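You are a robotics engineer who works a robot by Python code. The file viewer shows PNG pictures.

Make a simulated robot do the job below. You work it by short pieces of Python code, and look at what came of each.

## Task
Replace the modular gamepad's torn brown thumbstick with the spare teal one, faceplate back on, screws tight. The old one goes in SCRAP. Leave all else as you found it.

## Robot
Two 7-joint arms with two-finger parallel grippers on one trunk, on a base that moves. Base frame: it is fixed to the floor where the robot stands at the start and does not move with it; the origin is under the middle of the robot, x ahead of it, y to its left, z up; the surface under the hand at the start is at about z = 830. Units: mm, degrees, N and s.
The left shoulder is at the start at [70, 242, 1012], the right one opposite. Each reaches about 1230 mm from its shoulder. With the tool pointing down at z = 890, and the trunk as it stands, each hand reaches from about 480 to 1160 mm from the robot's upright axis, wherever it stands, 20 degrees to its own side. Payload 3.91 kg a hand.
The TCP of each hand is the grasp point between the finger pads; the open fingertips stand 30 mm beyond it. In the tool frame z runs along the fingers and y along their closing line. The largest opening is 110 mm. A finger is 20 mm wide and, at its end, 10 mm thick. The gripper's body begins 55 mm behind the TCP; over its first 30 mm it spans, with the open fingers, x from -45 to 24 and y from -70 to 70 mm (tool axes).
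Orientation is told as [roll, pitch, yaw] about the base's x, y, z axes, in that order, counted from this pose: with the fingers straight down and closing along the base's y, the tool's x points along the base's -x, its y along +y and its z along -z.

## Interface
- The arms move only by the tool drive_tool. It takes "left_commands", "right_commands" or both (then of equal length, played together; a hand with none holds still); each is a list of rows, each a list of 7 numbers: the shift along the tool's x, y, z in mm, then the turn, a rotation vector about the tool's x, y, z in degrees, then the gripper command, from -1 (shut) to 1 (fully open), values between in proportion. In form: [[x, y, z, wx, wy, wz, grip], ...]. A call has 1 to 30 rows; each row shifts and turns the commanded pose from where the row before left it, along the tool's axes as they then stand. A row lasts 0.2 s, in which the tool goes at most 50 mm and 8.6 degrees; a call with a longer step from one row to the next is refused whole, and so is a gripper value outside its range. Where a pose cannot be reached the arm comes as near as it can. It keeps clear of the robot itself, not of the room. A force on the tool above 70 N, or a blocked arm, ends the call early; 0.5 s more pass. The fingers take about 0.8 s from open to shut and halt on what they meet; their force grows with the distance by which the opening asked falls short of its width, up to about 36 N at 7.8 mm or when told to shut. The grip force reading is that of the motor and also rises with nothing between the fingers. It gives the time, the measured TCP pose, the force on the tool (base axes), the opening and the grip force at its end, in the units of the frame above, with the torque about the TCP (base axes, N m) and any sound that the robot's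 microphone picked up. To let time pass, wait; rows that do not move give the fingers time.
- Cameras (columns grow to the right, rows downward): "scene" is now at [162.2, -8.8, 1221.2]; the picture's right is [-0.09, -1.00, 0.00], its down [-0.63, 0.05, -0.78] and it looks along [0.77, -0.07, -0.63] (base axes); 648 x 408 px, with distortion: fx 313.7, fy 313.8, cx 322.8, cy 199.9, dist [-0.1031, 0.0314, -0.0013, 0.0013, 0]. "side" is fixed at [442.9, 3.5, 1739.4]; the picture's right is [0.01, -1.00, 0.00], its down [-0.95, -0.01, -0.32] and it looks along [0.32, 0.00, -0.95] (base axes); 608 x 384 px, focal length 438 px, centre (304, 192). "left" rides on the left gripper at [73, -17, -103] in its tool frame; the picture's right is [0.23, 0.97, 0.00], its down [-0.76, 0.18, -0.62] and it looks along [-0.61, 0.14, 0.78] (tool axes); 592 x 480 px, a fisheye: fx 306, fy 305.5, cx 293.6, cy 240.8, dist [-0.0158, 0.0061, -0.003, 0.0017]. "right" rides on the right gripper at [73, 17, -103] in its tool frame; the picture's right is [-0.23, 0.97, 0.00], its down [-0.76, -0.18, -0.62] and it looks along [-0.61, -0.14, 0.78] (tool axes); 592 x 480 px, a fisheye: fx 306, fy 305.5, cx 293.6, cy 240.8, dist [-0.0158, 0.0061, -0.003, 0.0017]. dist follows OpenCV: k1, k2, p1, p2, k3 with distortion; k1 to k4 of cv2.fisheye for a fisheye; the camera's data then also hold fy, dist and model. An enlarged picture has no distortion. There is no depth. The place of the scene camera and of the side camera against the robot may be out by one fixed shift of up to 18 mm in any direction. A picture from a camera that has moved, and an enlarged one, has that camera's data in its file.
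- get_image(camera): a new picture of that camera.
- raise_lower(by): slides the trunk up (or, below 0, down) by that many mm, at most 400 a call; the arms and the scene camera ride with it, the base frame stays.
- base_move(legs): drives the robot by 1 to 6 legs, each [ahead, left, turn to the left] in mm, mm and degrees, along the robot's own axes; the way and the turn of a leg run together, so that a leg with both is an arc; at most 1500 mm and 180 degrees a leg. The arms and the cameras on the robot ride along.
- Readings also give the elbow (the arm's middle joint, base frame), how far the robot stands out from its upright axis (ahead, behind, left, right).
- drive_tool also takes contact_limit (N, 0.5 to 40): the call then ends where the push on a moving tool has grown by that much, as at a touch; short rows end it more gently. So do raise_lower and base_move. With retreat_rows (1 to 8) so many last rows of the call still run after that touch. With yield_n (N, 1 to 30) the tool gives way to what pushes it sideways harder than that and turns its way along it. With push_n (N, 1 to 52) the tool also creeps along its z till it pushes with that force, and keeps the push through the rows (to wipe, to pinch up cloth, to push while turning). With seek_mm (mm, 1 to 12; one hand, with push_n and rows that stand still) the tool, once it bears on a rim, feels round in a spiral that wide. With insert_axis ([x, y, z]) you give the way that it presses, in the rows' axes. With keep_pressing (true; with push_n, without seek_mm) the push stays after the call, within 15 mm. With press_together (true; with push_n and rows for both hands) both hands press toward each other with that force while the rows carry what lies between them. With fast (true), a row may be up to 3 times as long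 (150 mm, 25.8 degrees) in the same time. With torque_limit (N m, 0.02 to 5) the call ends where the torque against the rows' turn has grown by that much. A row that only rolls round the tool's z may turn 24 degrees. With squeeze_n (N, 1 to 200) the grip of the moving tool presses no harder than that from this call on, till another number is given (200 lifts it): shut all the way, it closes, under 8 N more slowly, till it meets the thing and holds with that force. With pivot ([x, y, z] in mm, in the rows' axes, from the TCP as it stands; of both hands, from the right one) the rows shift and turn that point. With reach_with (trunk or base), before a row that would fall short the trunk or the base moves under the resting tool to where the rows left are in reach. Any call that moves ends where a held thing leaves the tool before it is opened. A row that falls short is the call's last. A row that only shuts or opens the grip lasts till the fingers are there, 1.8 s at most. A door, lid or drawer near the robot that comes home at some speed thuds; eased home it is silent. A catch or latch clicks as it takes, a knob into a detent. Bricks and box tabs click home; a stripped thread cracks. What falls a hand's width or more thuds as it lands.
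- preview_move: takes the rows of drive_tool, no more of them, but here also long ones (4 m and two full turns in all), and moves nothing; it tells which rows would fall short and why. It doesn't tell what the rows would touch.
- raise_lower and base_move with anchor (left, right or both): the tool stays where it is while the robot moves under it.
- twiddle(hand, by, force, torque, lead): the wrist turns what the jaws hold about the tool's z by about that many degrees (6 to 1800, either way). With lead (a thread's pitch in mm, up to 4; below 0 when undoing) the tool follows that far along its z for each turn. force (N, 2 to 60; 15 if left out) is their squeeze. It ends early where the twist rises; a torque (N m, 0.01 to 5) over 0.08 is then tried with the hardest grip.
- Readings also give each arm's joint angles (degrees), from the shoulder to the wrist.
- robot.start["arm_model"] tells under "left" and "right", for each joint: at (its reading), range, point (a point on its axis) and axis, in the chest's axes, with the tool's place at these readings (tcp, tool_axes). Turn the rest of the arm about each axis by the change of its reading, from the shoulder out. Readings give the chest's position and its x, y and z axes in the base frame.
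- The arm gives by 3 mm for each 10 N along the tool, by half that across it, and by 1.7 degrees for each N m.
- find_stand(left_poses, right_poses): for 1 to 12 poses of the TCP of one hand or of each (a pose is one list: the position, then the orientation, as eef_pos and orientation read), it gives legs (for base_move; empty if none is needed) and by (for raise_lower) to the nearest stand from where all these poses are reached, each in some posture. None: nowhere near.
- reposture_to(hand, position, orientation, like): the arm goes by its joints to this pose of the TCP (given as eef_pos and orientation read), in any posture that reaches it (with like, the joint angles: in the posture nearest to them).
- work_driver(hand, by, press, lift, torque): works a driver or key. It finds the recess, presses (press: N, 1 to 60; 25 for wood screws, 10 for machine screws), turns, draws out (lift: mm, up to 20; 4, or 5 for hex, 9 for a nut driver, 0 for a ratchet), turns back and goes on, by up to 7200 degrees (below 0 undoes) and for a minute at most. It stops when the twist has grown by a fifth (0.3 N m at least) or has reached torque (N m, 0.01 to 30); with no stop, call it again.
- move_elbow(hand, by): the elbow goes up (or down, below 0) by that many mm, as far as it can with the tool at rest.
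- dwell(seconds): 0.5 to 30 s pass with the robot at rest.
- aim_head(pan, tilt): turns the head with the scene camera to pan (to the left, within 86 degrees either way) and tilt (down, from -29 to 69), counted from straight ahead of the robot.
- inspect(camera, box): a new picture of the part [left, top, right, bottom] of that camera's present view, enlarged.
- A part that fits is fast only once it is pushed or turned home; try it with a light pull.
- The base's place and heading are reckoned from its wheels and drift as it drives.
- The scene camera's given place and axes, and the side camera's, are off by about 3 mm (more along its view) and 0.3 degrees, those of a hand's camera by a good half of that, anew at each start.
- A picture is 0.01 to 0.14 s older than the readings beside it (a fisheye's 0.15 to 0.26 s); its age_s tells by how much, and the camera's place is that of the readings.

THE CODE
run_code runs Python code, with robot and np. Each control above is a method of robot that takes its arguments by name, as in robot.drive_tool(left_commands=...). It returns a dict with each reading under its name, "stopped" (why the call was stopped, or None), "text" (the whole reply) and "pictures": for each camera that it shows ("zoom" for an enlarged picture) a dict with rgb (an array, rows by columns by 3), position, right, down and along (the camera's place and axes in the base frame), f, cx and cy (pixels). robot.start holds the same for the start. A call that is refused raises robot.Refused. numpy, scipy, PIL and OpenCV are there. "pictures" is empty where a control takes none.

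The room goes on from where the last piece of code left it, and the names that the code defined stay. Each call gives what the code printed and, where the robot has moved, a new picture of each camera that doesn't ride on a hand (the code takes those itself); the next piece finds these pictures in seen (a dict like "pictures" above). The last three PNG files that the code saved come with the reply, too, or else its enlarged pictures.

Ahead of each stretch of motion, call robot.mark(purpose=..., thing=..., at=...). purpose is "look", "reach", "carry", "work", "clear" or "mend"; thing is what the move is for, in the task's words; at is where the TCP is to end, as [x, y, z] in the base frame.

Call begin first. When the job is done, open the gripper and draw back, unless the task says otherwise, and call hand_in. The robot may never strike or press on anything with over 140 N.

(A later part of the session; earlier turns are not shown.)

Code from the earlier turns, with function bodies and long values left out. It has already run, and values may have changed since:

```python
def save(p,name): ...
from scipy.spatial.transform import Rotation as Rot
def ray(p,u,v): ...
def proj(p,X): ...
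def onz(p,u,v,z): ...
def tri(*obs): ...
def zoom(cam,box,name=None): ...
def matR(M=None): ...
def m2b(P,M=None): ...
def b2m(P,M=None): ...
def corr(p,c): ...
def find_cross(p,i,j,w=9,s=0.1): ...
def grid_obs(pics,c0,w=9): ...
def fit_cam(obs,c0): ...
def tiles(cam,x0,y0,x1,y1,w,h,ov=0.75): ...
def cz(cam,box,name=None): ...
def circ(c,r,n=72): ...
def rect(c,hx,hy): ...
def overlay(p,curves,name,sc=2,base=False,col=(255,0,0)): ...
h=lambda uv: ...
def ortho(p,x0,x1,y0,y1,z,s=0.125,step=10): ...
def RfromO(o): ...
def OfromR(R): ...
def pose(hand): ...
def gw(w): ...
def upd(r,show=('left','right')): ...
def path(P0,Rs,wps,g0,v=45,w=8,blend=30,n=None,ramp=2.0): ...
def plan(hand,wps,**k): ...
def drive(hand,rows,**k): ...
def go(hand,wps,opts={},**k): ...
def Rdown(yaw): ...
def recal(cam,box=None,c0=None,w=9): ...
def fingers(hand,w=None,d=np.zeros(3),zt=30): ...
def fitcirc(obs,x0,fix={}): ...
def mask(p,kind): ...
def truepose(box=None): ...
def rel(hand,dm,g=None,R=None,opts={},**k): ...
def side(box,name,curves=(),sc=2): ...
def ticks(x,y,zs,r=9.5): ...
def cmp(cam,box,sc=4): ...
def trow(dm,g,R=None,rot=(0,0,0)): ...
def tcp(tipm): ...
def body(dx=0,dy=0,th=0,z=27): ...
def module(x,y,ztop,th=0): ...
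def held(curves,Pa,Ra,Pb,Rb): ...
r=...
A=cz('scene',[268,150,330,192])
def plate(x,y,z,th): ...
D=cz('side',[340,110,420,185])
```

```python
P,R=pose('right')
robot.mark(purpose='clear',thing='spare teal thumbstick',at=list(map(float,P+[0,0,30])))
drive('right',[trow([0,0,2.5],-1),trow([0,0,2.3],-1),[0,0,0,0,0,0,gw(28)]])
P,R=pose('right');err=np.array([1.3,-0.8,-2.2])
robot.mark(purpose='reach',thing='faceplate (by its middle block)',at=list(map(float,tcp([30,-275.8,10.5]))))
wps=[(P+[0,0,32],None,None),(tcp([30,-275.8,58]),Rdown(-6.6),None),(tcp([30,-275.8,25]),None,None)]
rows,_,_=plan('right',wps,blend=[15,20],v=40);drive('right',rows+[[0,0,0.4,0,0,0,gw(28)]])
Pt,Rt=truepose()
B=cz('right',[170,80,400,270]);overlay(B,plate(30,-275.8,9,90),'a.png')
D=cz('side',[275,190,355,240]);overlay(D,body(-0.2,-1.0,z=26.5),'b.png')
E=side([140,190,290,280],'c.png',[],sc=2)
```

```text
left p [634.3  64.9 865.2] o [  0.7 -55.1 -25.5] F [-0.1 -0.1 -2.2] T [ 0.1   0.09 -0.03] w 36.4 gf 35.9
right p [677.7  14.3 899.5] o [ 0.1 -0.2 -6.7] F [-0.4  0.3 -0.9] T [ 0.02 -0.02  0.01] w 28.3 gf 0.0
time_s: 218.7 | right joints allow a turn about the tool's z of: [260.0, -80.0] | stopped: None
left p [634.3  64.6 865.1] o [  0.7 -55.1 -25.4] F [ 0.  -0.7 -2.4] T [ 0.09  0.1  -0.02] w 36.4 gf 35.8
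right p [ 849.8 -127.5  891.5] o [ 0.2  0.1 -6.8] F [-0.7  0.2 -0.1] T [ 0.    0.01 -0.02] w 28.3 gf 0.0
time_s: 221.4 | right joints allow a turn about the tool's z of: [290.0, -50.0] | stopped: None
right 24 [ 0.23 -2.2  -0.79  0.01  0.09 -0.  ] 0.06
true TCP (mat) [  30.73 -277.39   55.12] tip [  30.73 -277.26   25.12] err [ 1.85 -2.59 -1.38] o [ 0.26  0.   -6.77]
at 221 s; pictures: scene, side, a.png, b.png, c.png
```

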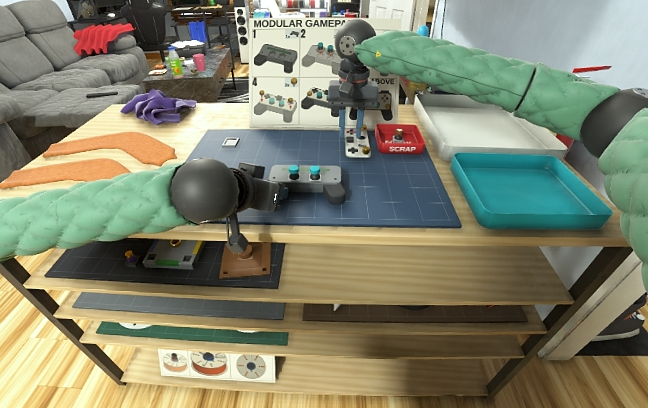

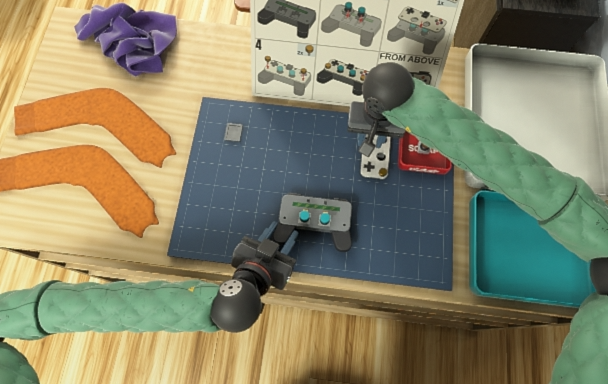

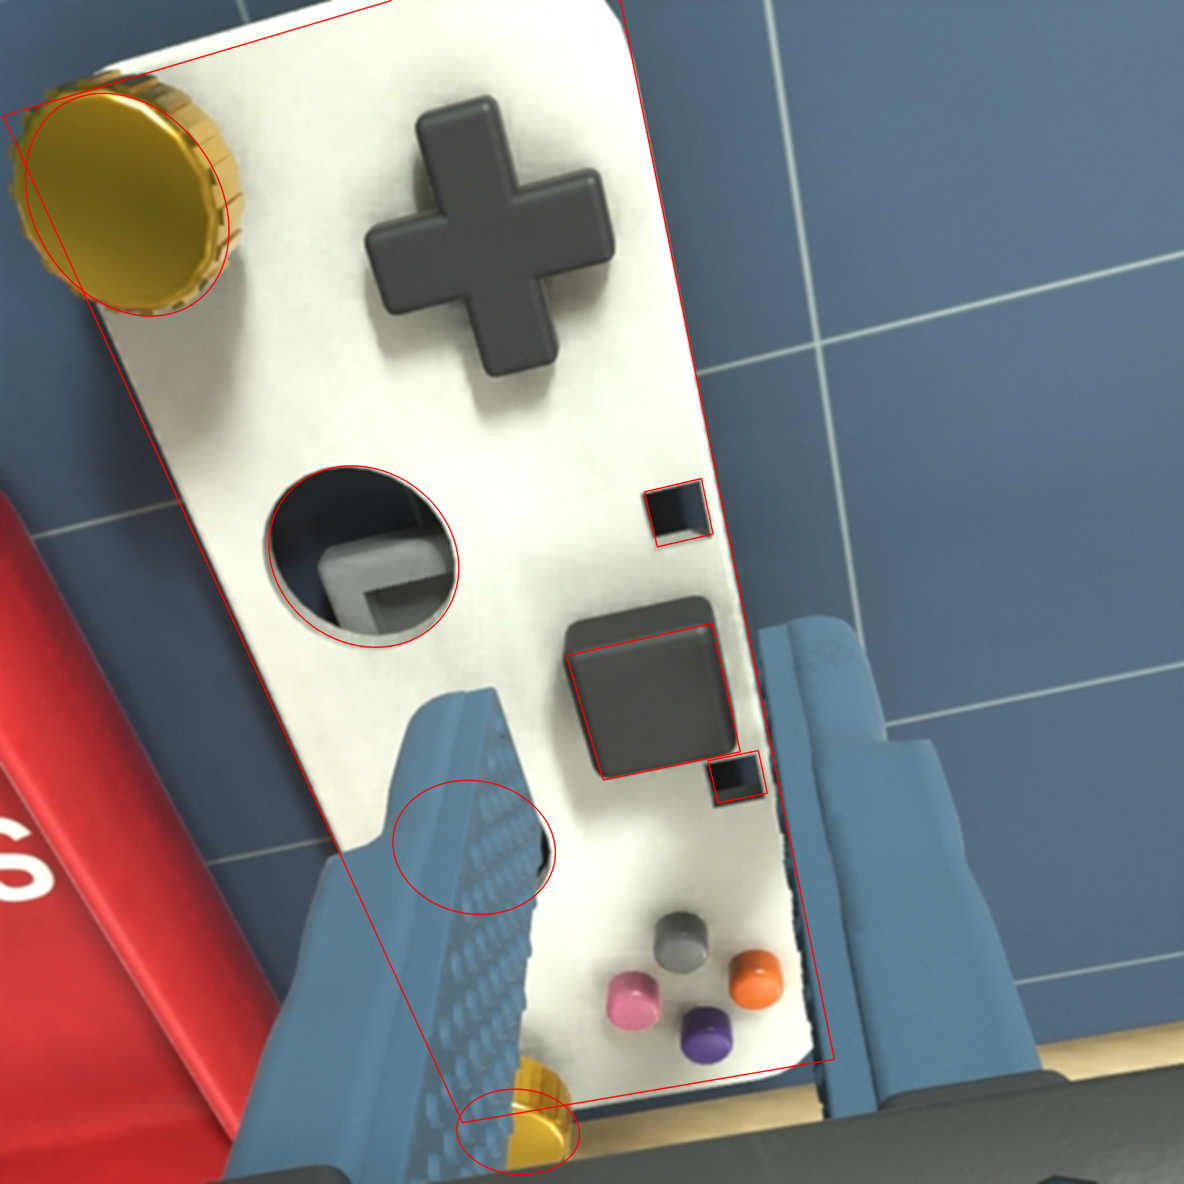

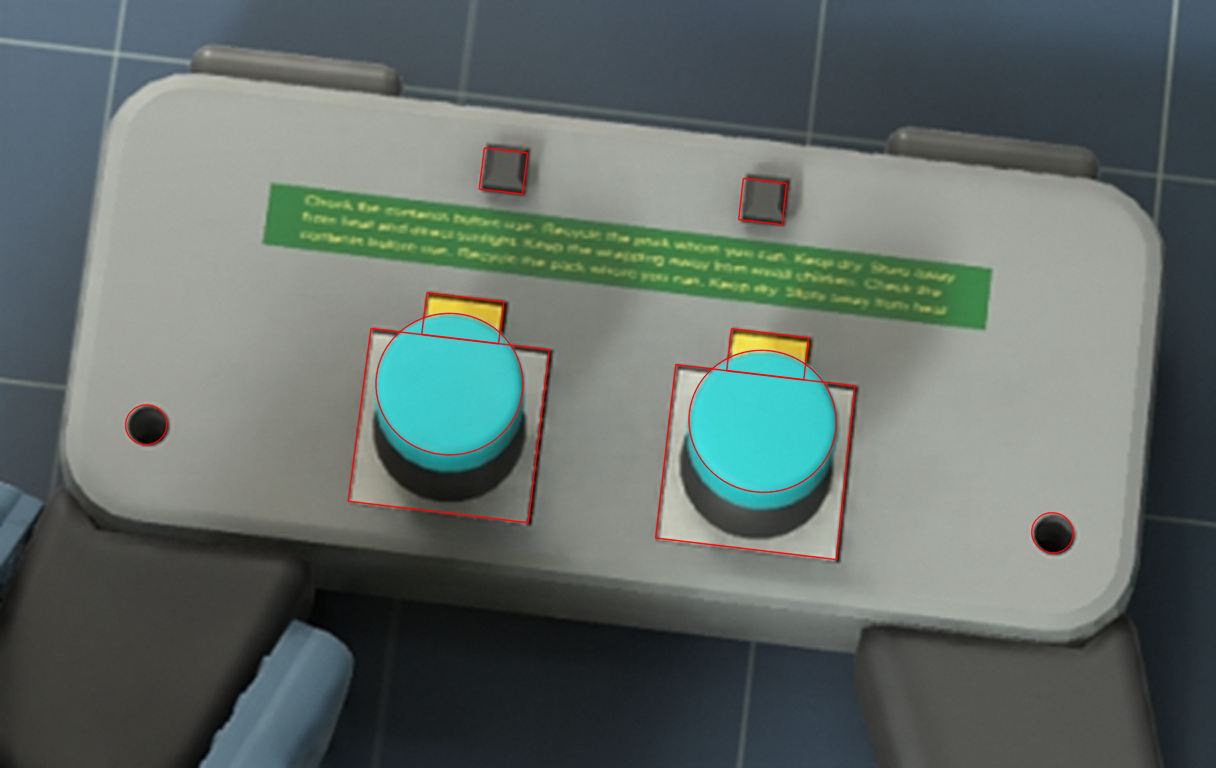

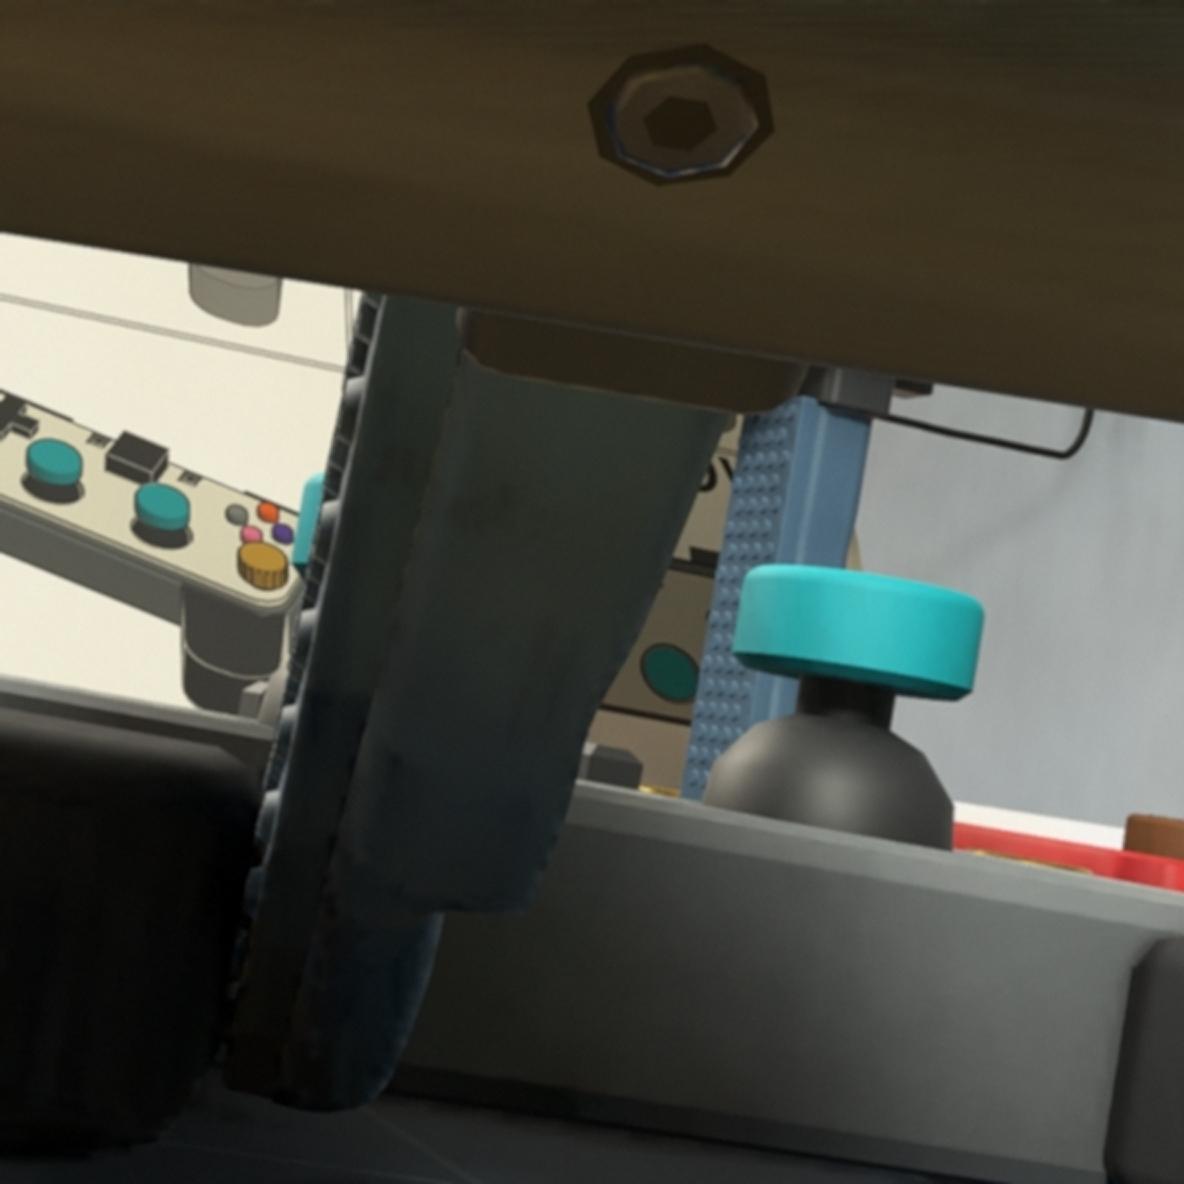

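```python
drive('right',[trow([-0.2,0.5,-3.6],gw(28),rot=(-0.1,0,0.05)),trow([-0.4,0.8,-7],gw(28),rot=(-0.1,0,0.1)),trow([-0.1,0.2,-3.6],gw(28))])
drive('right',[[0,0,0,0,0,0,-1]])
Pt,Rt=truepose(); P_g,R_g=Pt,Rt
Bg=cz('right',[150,60,400,270]);overlay(Bg,plate(30,-275.8,9,90),'a.png')
tipg=b2m(Pt+30*Rt[:,2]); d=tipg-[30,tipg[1],9]; off=np.array([d[1],-d[0],d[2]]);print(off)
P,R=pose('right');err=np.array([1.3,-0.9,-2.5])
robot.mark(purpose='carry',thing='faceplate (back onto the gamepad)',at=list(map(float,tcp(off+[-126.2,-176,30]))))
wps=[(P+[0,0,46],None,None),(tcp([-79.5,-205.5,75]),Rdown(-69.6),None),(tcp(off+[-126.2,-176,70]),Rdown(-96.6),None),(tcp(off+[-126.2,-176,58]),None,None)]
rows,_,_=plan('right',wps,blend=[22,30,6],v=25,w=7);print(len(rows));drive('right',rows+[[0,0,0.4,0,0,0,-1]])
Pt,Rt=truepose()
hp=held(plate(30,tipg[1],9,90),P_g,R_g,Pt,Rt);print([c[:-1].mean(0) for c in hp])
B=cz('right',[150,60,400,270]);overlay(B,hp+body(-0.2,-1.0,z=26.5),'b.png')
recal('scene');A=cz('scene',[255,140,350,200]);overlay(A,hp+body(-0.2,-1.0,z=26.5),'c.png')
```

```text
left p [634.3  64.6 865. ] o [  0.7 -55.1 -25.4] F [-0.2 -0.2 -1.5] T [ 0.07  0.06 -0.03] w 36.4 gf 36.0
right p [ 849.7 -125.   876.4] o [ 0.2  0.2 -6.3] F [ 0.5 -1.2  0.1] T [-0.03 -0.03  0.03] w 27.8 gf 0.4
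time_s: 222.3 | right joints allow a turn about the tool's z of: [290.0, -50.0] | stopped: None
left p [634.3  64.6 865.1] o [  0.7 -55.1 -25.4] F [ 0.1  1.1 -1.9] T [0.08 0.07 0.  ] w 36.4 gf 35.7
right p [ 849.4 -125.4  878.7] o [ 0.1  0.2 -6.3] F [-1.3 -1.5  2.5] T [-0.01  0.01  0.  ] w 16.8 gf 36.1
time_s: 222.8 | right joints allow a turn about the tool's z of: [290.0, -50.0] | stopped: None
right 21 [-0.35 -0.59 -0.78  0.03  0.16  0.02] 0.055
true TCP (mat) [  29.36 -274.08   40.64] tip [  29.26 -273.99   10.64] err [ 1.26 -1.24 -3.06] o [ 0.18  0.18 -6.25]
[0.   0.74 1.64]
18
left p [634.3  65.1 865. ] o [  0.6 -55.2 -25.4] F [-1.2  0.5 -2.1] T [0.06 0.05 0.02] w 36.4 gf 35.7
right p [707.2  -9.5 923.2] o [ -0.1  -0.4 -96.5] F [ 0.   0.6 -1.2] T [ 0.01 -0.01 -0.01] w 16.8 gf 36.2
time_s: 227.5 | right joints allow a turn about the tool's z of: [180.0, -160.0] | stopped: None
right 28 [ 2.43  2.05 -1.25  0.19 -0.09  0.03] 0.05
true TCP (mat) [-125.3  -174.43   85.85] tip [-125.29 -174.64   55.85] err [ 1.28 -0.37 -2.35] o [  0.03  -0.39 -96.43]
[array([-125.27, -175.29,   64.22]), array([-143.29, -175.33,   54.27]), array([-155.22, -154.29,   54.09]), array([-118.23, -157.41,   54.03]), array([-160.06, -113.15,   67.19]), array([-155.36, -196.29,   54.51]), array([-118.35, -193.41,   54.38]), array([-160.46, -237.14,   68.42])]
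scene 40 [-11.02   9.89   2.05  -0.03  -0.42   0.02] 0.075
at 228 s; pictures: scene, side, a.png, b.png, c.png
```

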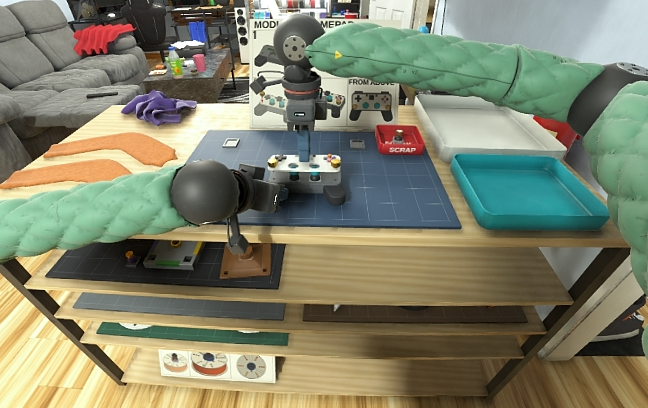

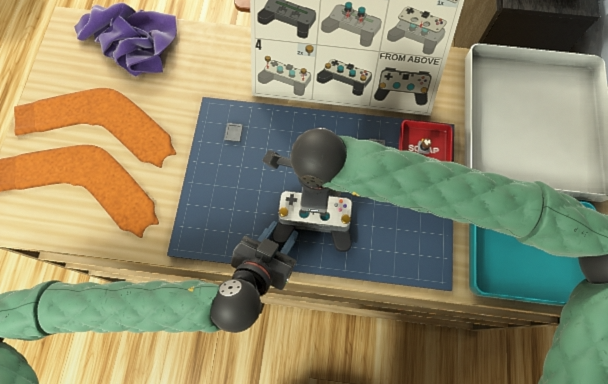

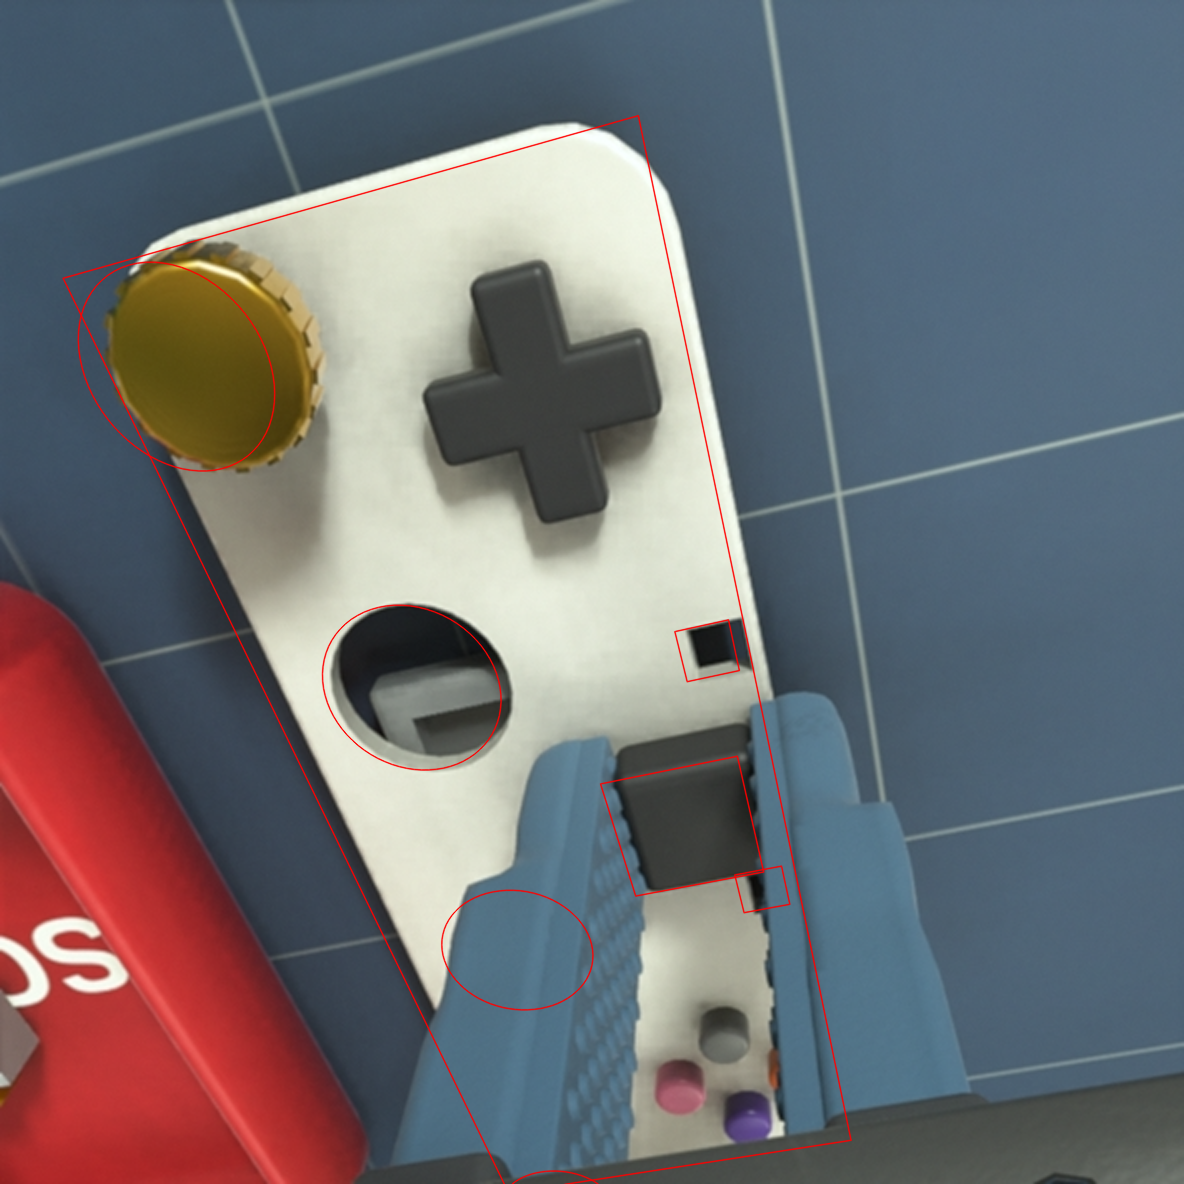

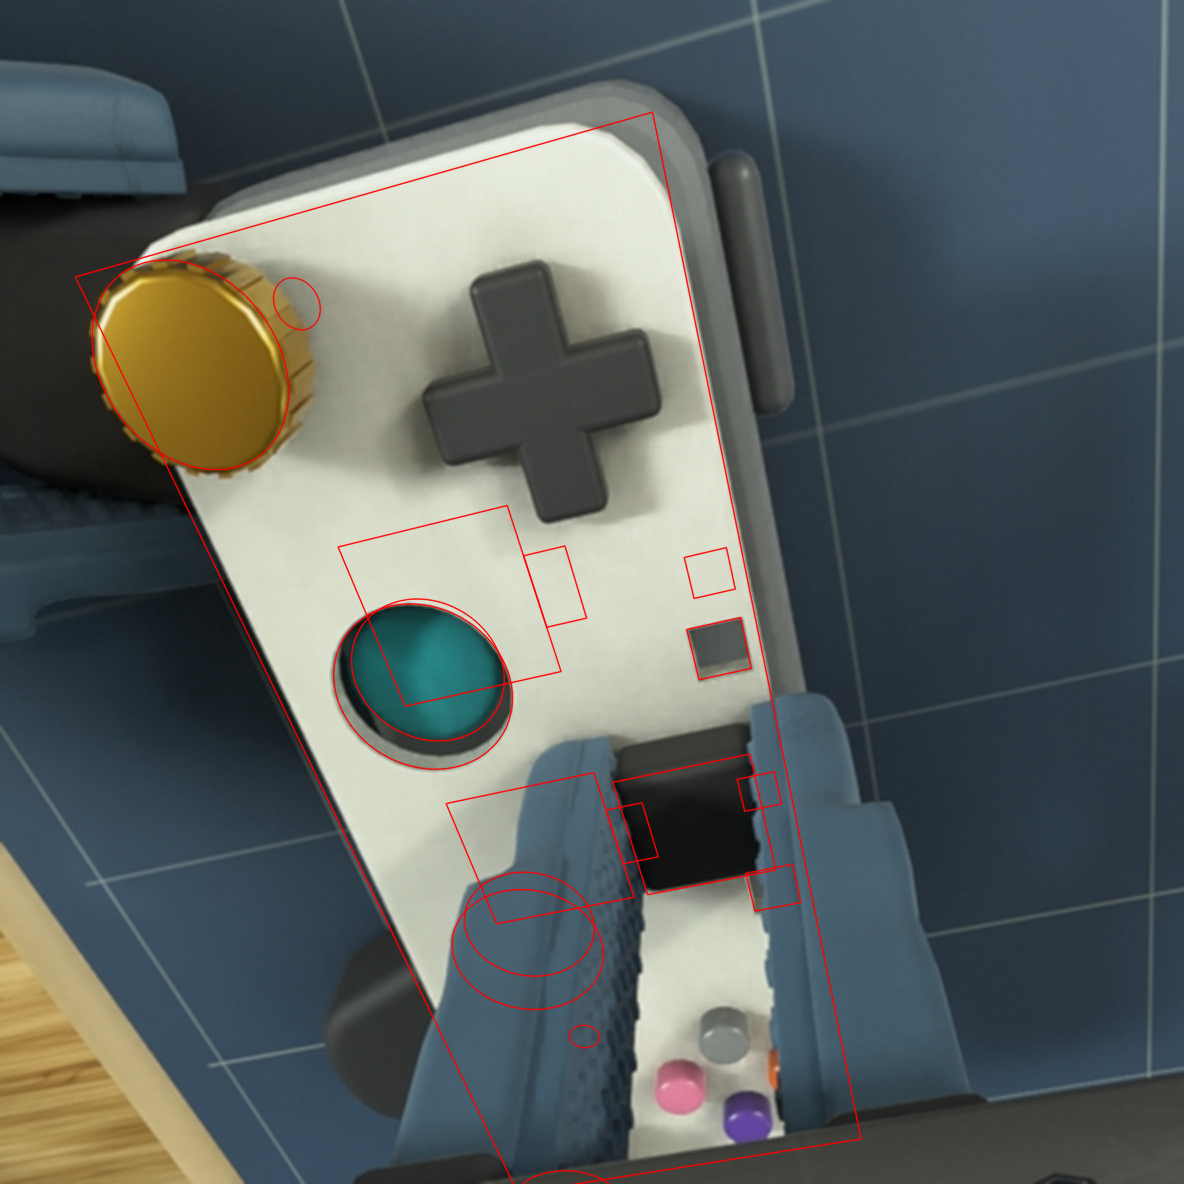

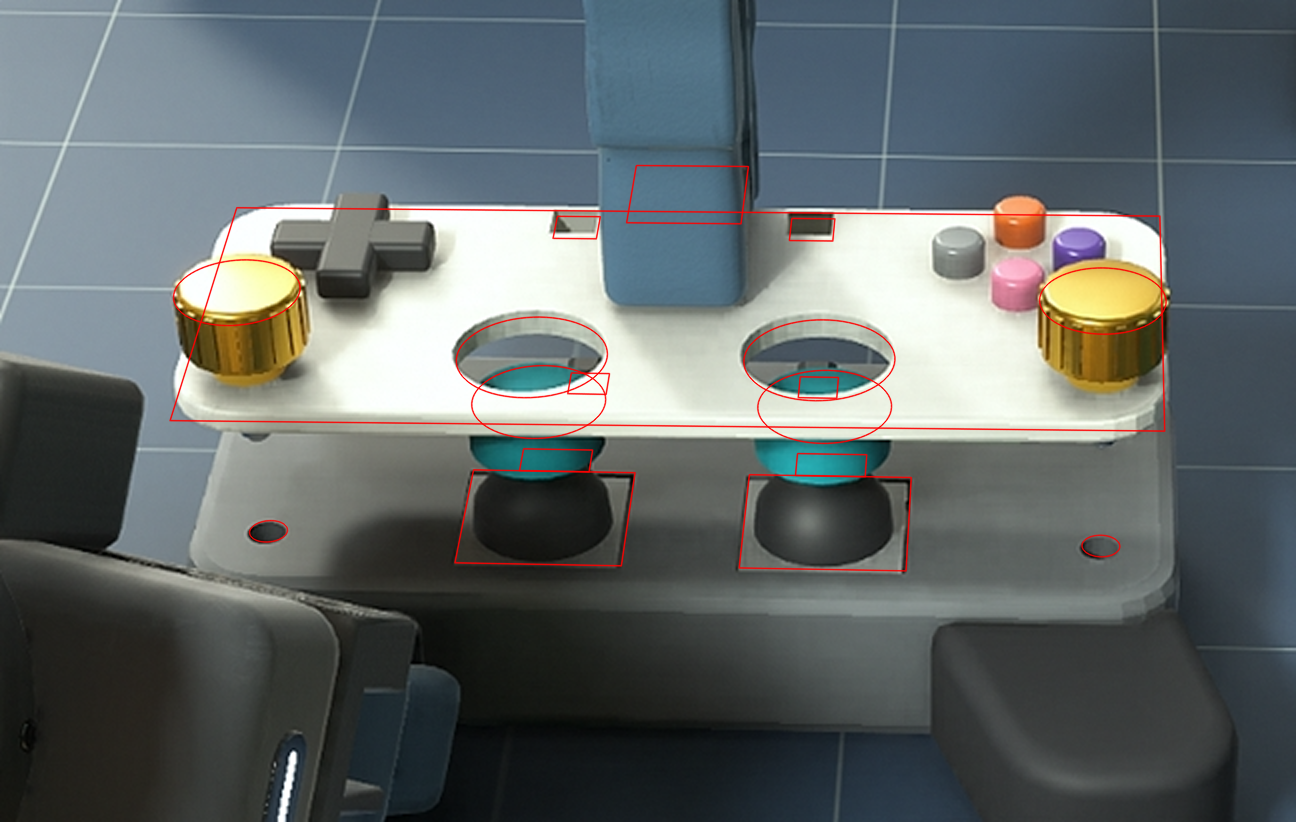

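```python
def servo(tipm,o,n=2,g=-1,still=2,opts={}):
    Rn=RfromO(o);Pn=m2b(tipm)-30*Rn[:,2]
    d=Rt.T@(Pn-Pt)/n; w=np.degrees(Rot.from_matrix(Rt.T@Rn).as_rotvec())/n
    return drive('right',[[*map(float,d),*map(float,w),g]]*n+[[0,0,0,0,0,0,g]]*still,**opts)
servo([-126.25,-175.1,52.8],[0.1,0.15,-96.6])
Pt,Rt=truepose()
pl0=plate(30,tipg[1],9,90.25)
hp=held(pl0,P_g,R_g,Pt,Rt);print([c[:-1].mean(0) for c in hp])
B=cz('right',[150,60,400,270]);overlay(B,hp+body(-0.2,-0.8,z=26.5),'b.png')
recal('scene');A=cz('scene',[255,140,350,200]);overlay(A,hp+body(-0.2,-0.8,z=26.5),'c.png')
E=side([90,170,350,290],'a.png',[],sc=2)
```

```text
left p [634.3  65.1 865. ] o [  0.6 -55.2 -25.4] F [ 0.2  0.3 -2. ] T [0.03 0.07 0.  ] w 36.4 gf 35.8
right p [706.7 -10.2 921.6] o [ -0.1   0.1 -96.6] F [ 0.1 -0.4  0.3] T [-0.04 -0.02  0.01] w 16.8 gf 36.1
time_s: 228.4 | right joints allow a turn about the tool's z of: [180.0, -160.0] | stopped: None
right 25 [ 2.5   1.24 -0.79  0.16  0.02 -0.07] 0.043
true TCP (mat) [-125.84 -175.67   83.03] tip [-125.87 -175.63   53.03] err [ 1.1  -0.84 -3.57] o [ -0.07   0.07 -96.63]
[array([-125.84, -176.35,   61.4 ]), array([-143.89, -176.33,   51.48]), array([-155.84, -155.3 ,   51.49]), array([-118.85, -158.38,   51.33]), array([-160.69, -114.26,   64.94]), array([-155.93, -197.3 ,   51.56]), array([-118.93, -194.38,   51.4 ]), array([-160.97, -238.26,   65.16])]
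scene 40 [-11.05   9.8    2.03  -0.03  -0.43   0.01] 0.074
at 228 s; pictures: scene, side, b.png, c.png, a.png
```

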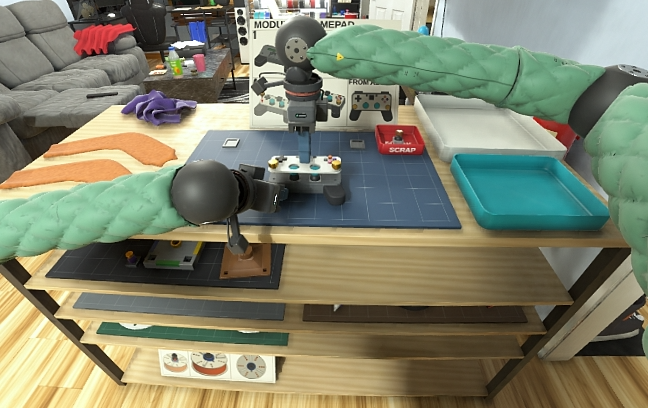

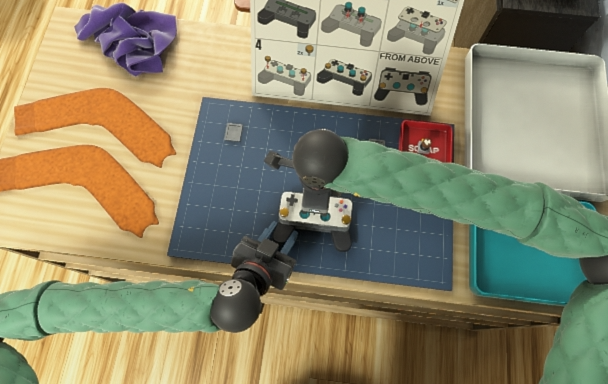

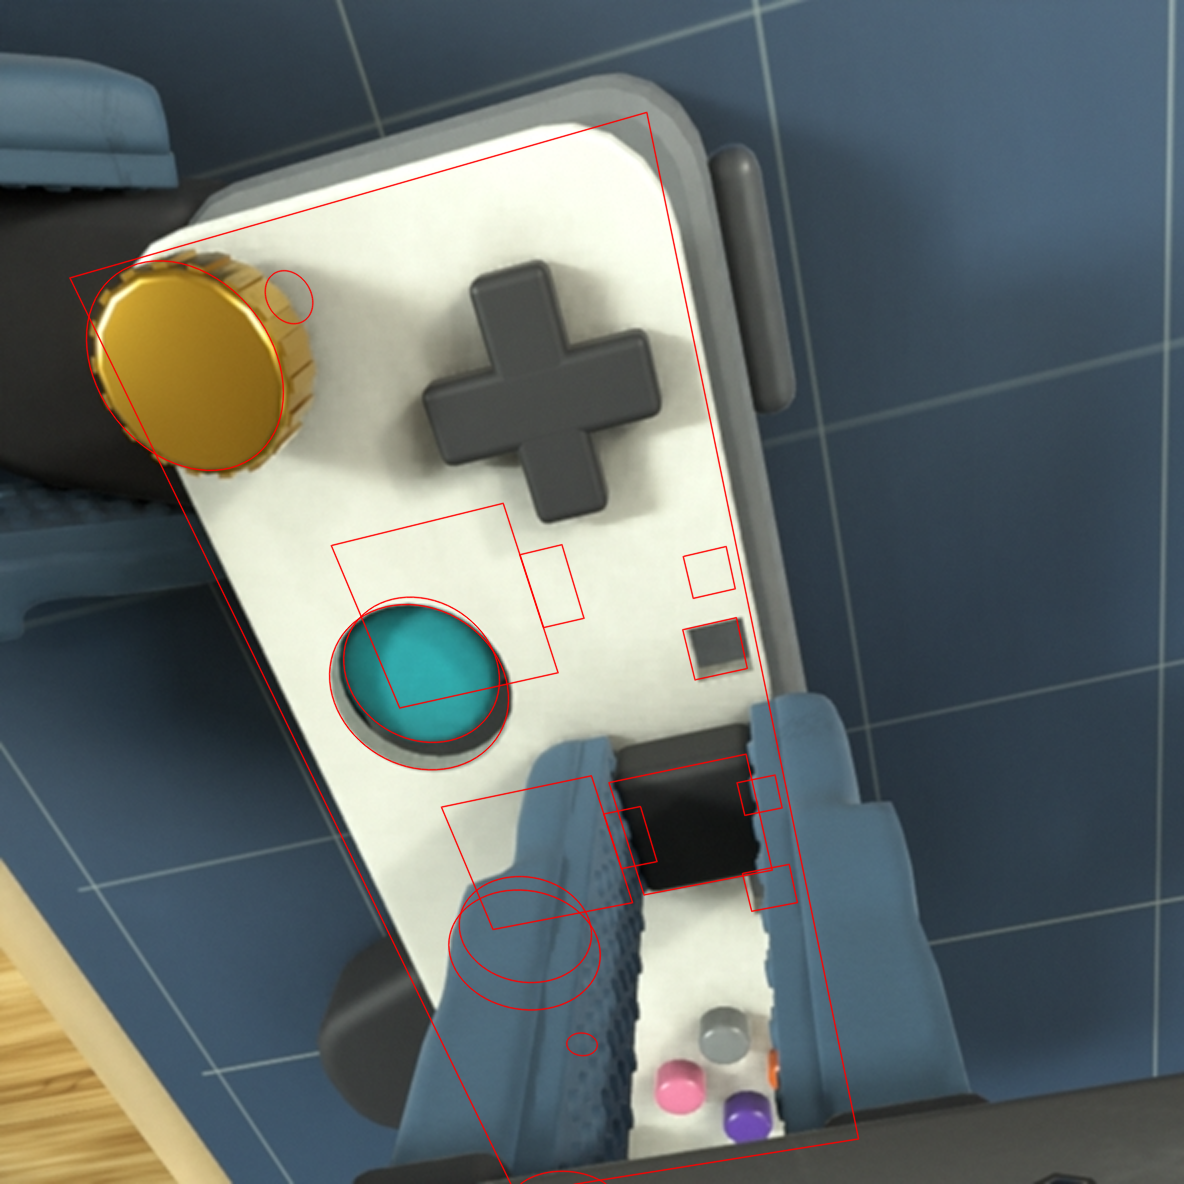

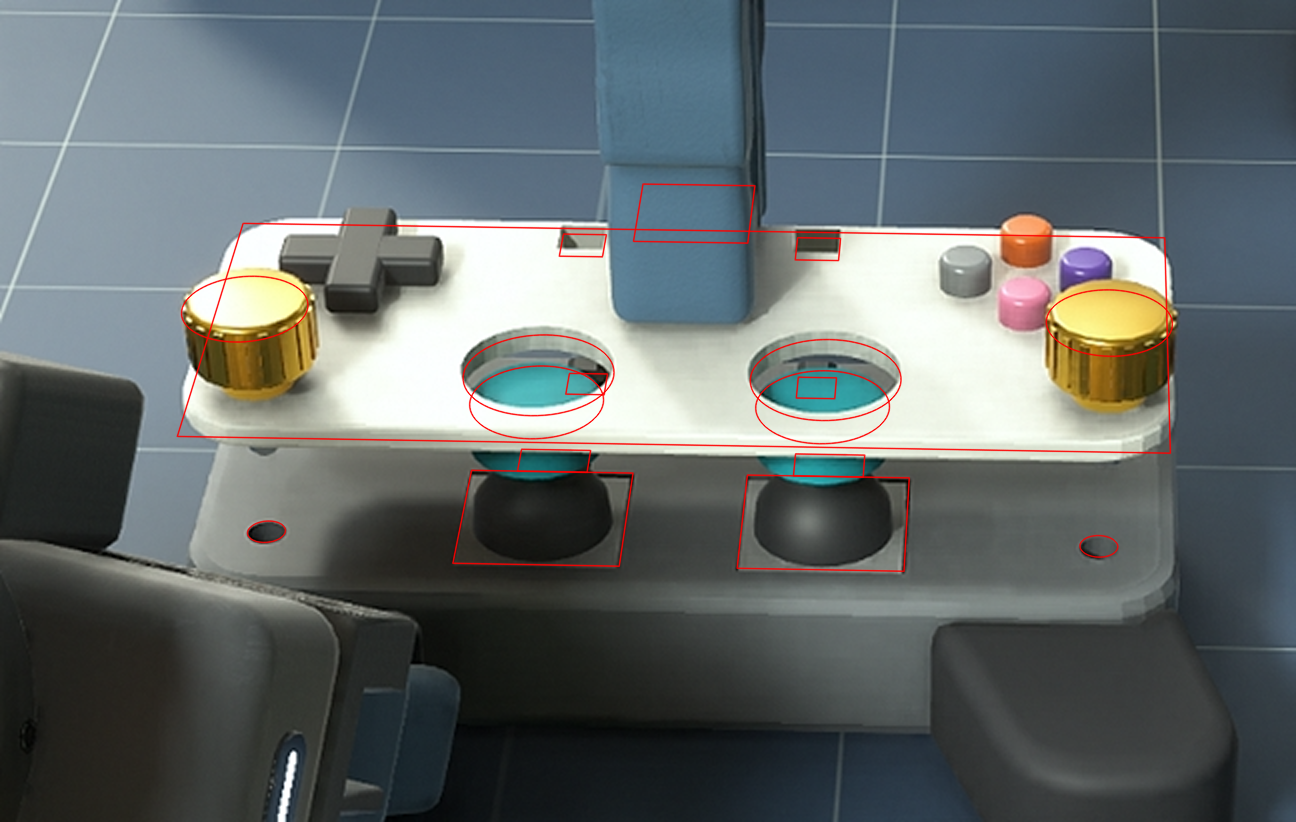

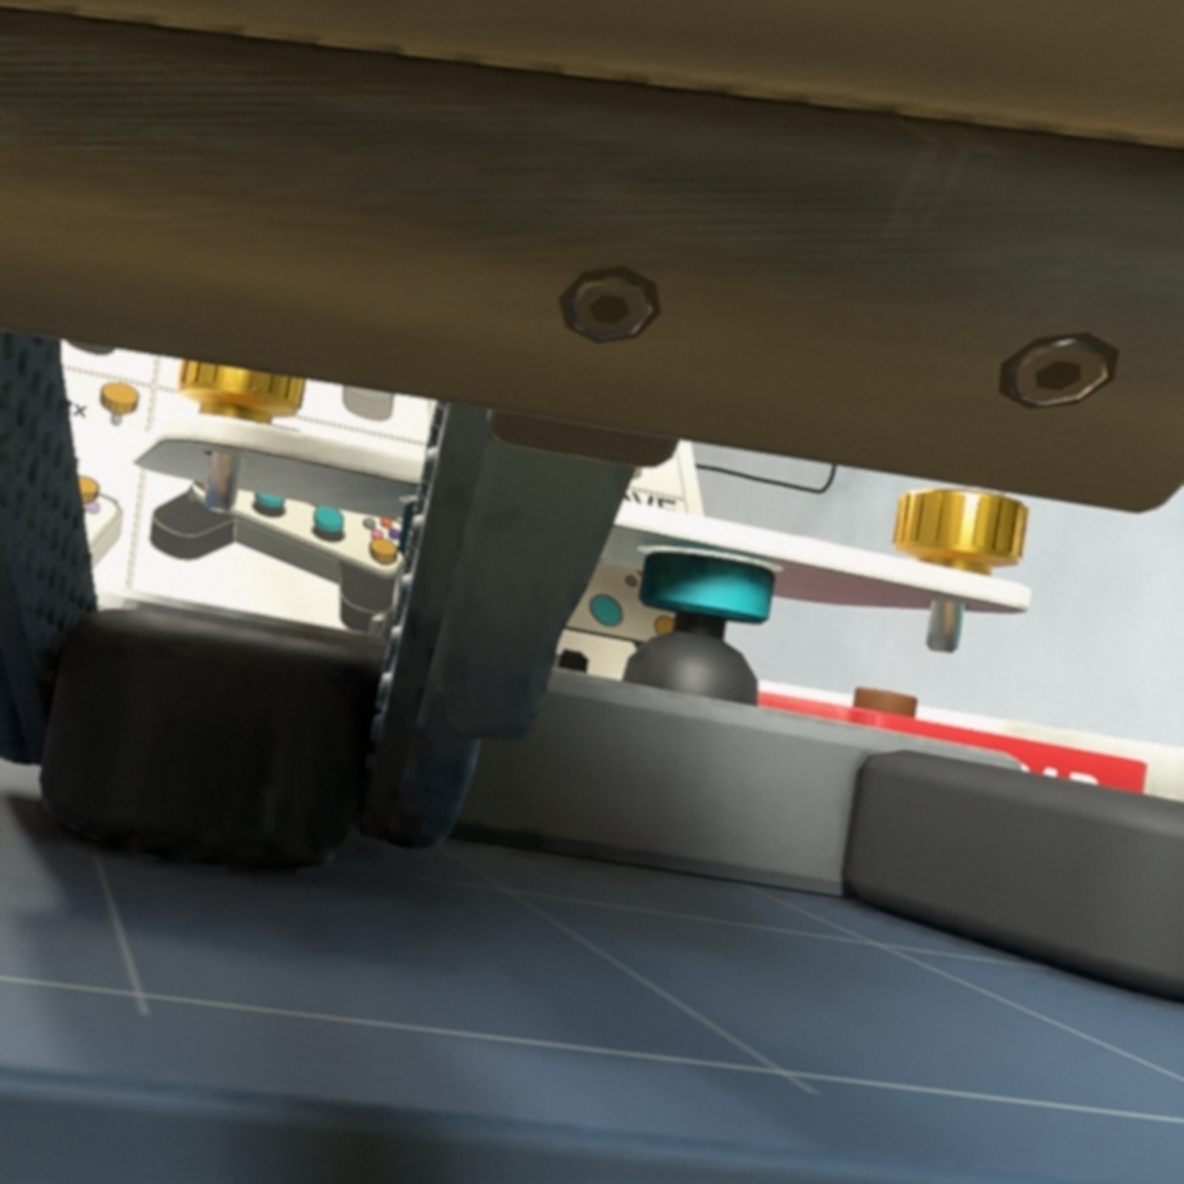

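```python
drive('right',[trow([-0.65,0.45,-0.8],-1),trow([0,0,-2],-1)]+[trow([0,0,-3.2],-1)]*3+[trow([0,0,0],-1)]*2,contact_limit=4)
Pt,Rt=truepose()
pl0=plate(30,tipg[1]+0.3,9.3,90.1)
hp=held(pl0,P_g,R_g,Pt,Rt);print([c[:-1].mean(0) for c in hp])
recal('scene');A=cz('scene',[255,140,350,200]);overlay(A,hp+body(-0.2,-0.8,z=26.5),'c.png')
E1=side([245,195,345,285],'a.png',[],sc=2)
E2=side([80,175,170,255],'b.png',[],sc=2)
```

```text
left p [634.3  65.1 865. ] o [  0.6 -55.2 -25.4] F [ 0.4  0.7 -2.1] T [0.06 0.06 0.03] w 36.4 gf 35.6
right p [704.9  -8.5 908.1] o [ -0.1   0.  -96.6] F [ 0.2  0.5 -0.6] T [-0.02  0.01  0.01] w 16.8 gf 35.8
time_s: 230.0 | right joints allow a turn about the tool's z of: [180.0, -160.0] | stopped: None
right 26 [ 2.65  1.13 -2.51  0.13  0.05 -0.08] 0.043
true TCP (mat) [-127.01 -174.75   70.91] tip [-127.06 -174.78   40.91] err [ 1.85 -1.49 -2.19] o [ -0.1   -0.07 -96.65]
[array([-126.72, -175.48,   49.57]), array([-144.77, -175.43,   39.66]), array([-156.66, -154.37,   39.62]), array([-119.68, -157.56,   39.46]), array([-161.38, -113.29,   52.97]), array([-156.88, -196.37,   39.81]), array([-119.87, -193.56,   39.61]), array([-162.03, -237.28,   53.51])]
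scene 41 [-11.04   9.87   2.03  -0.03  -0.43   0.01] 0.073
at 230 s; pictures: scene, side, c.png, a.png, b.png
```

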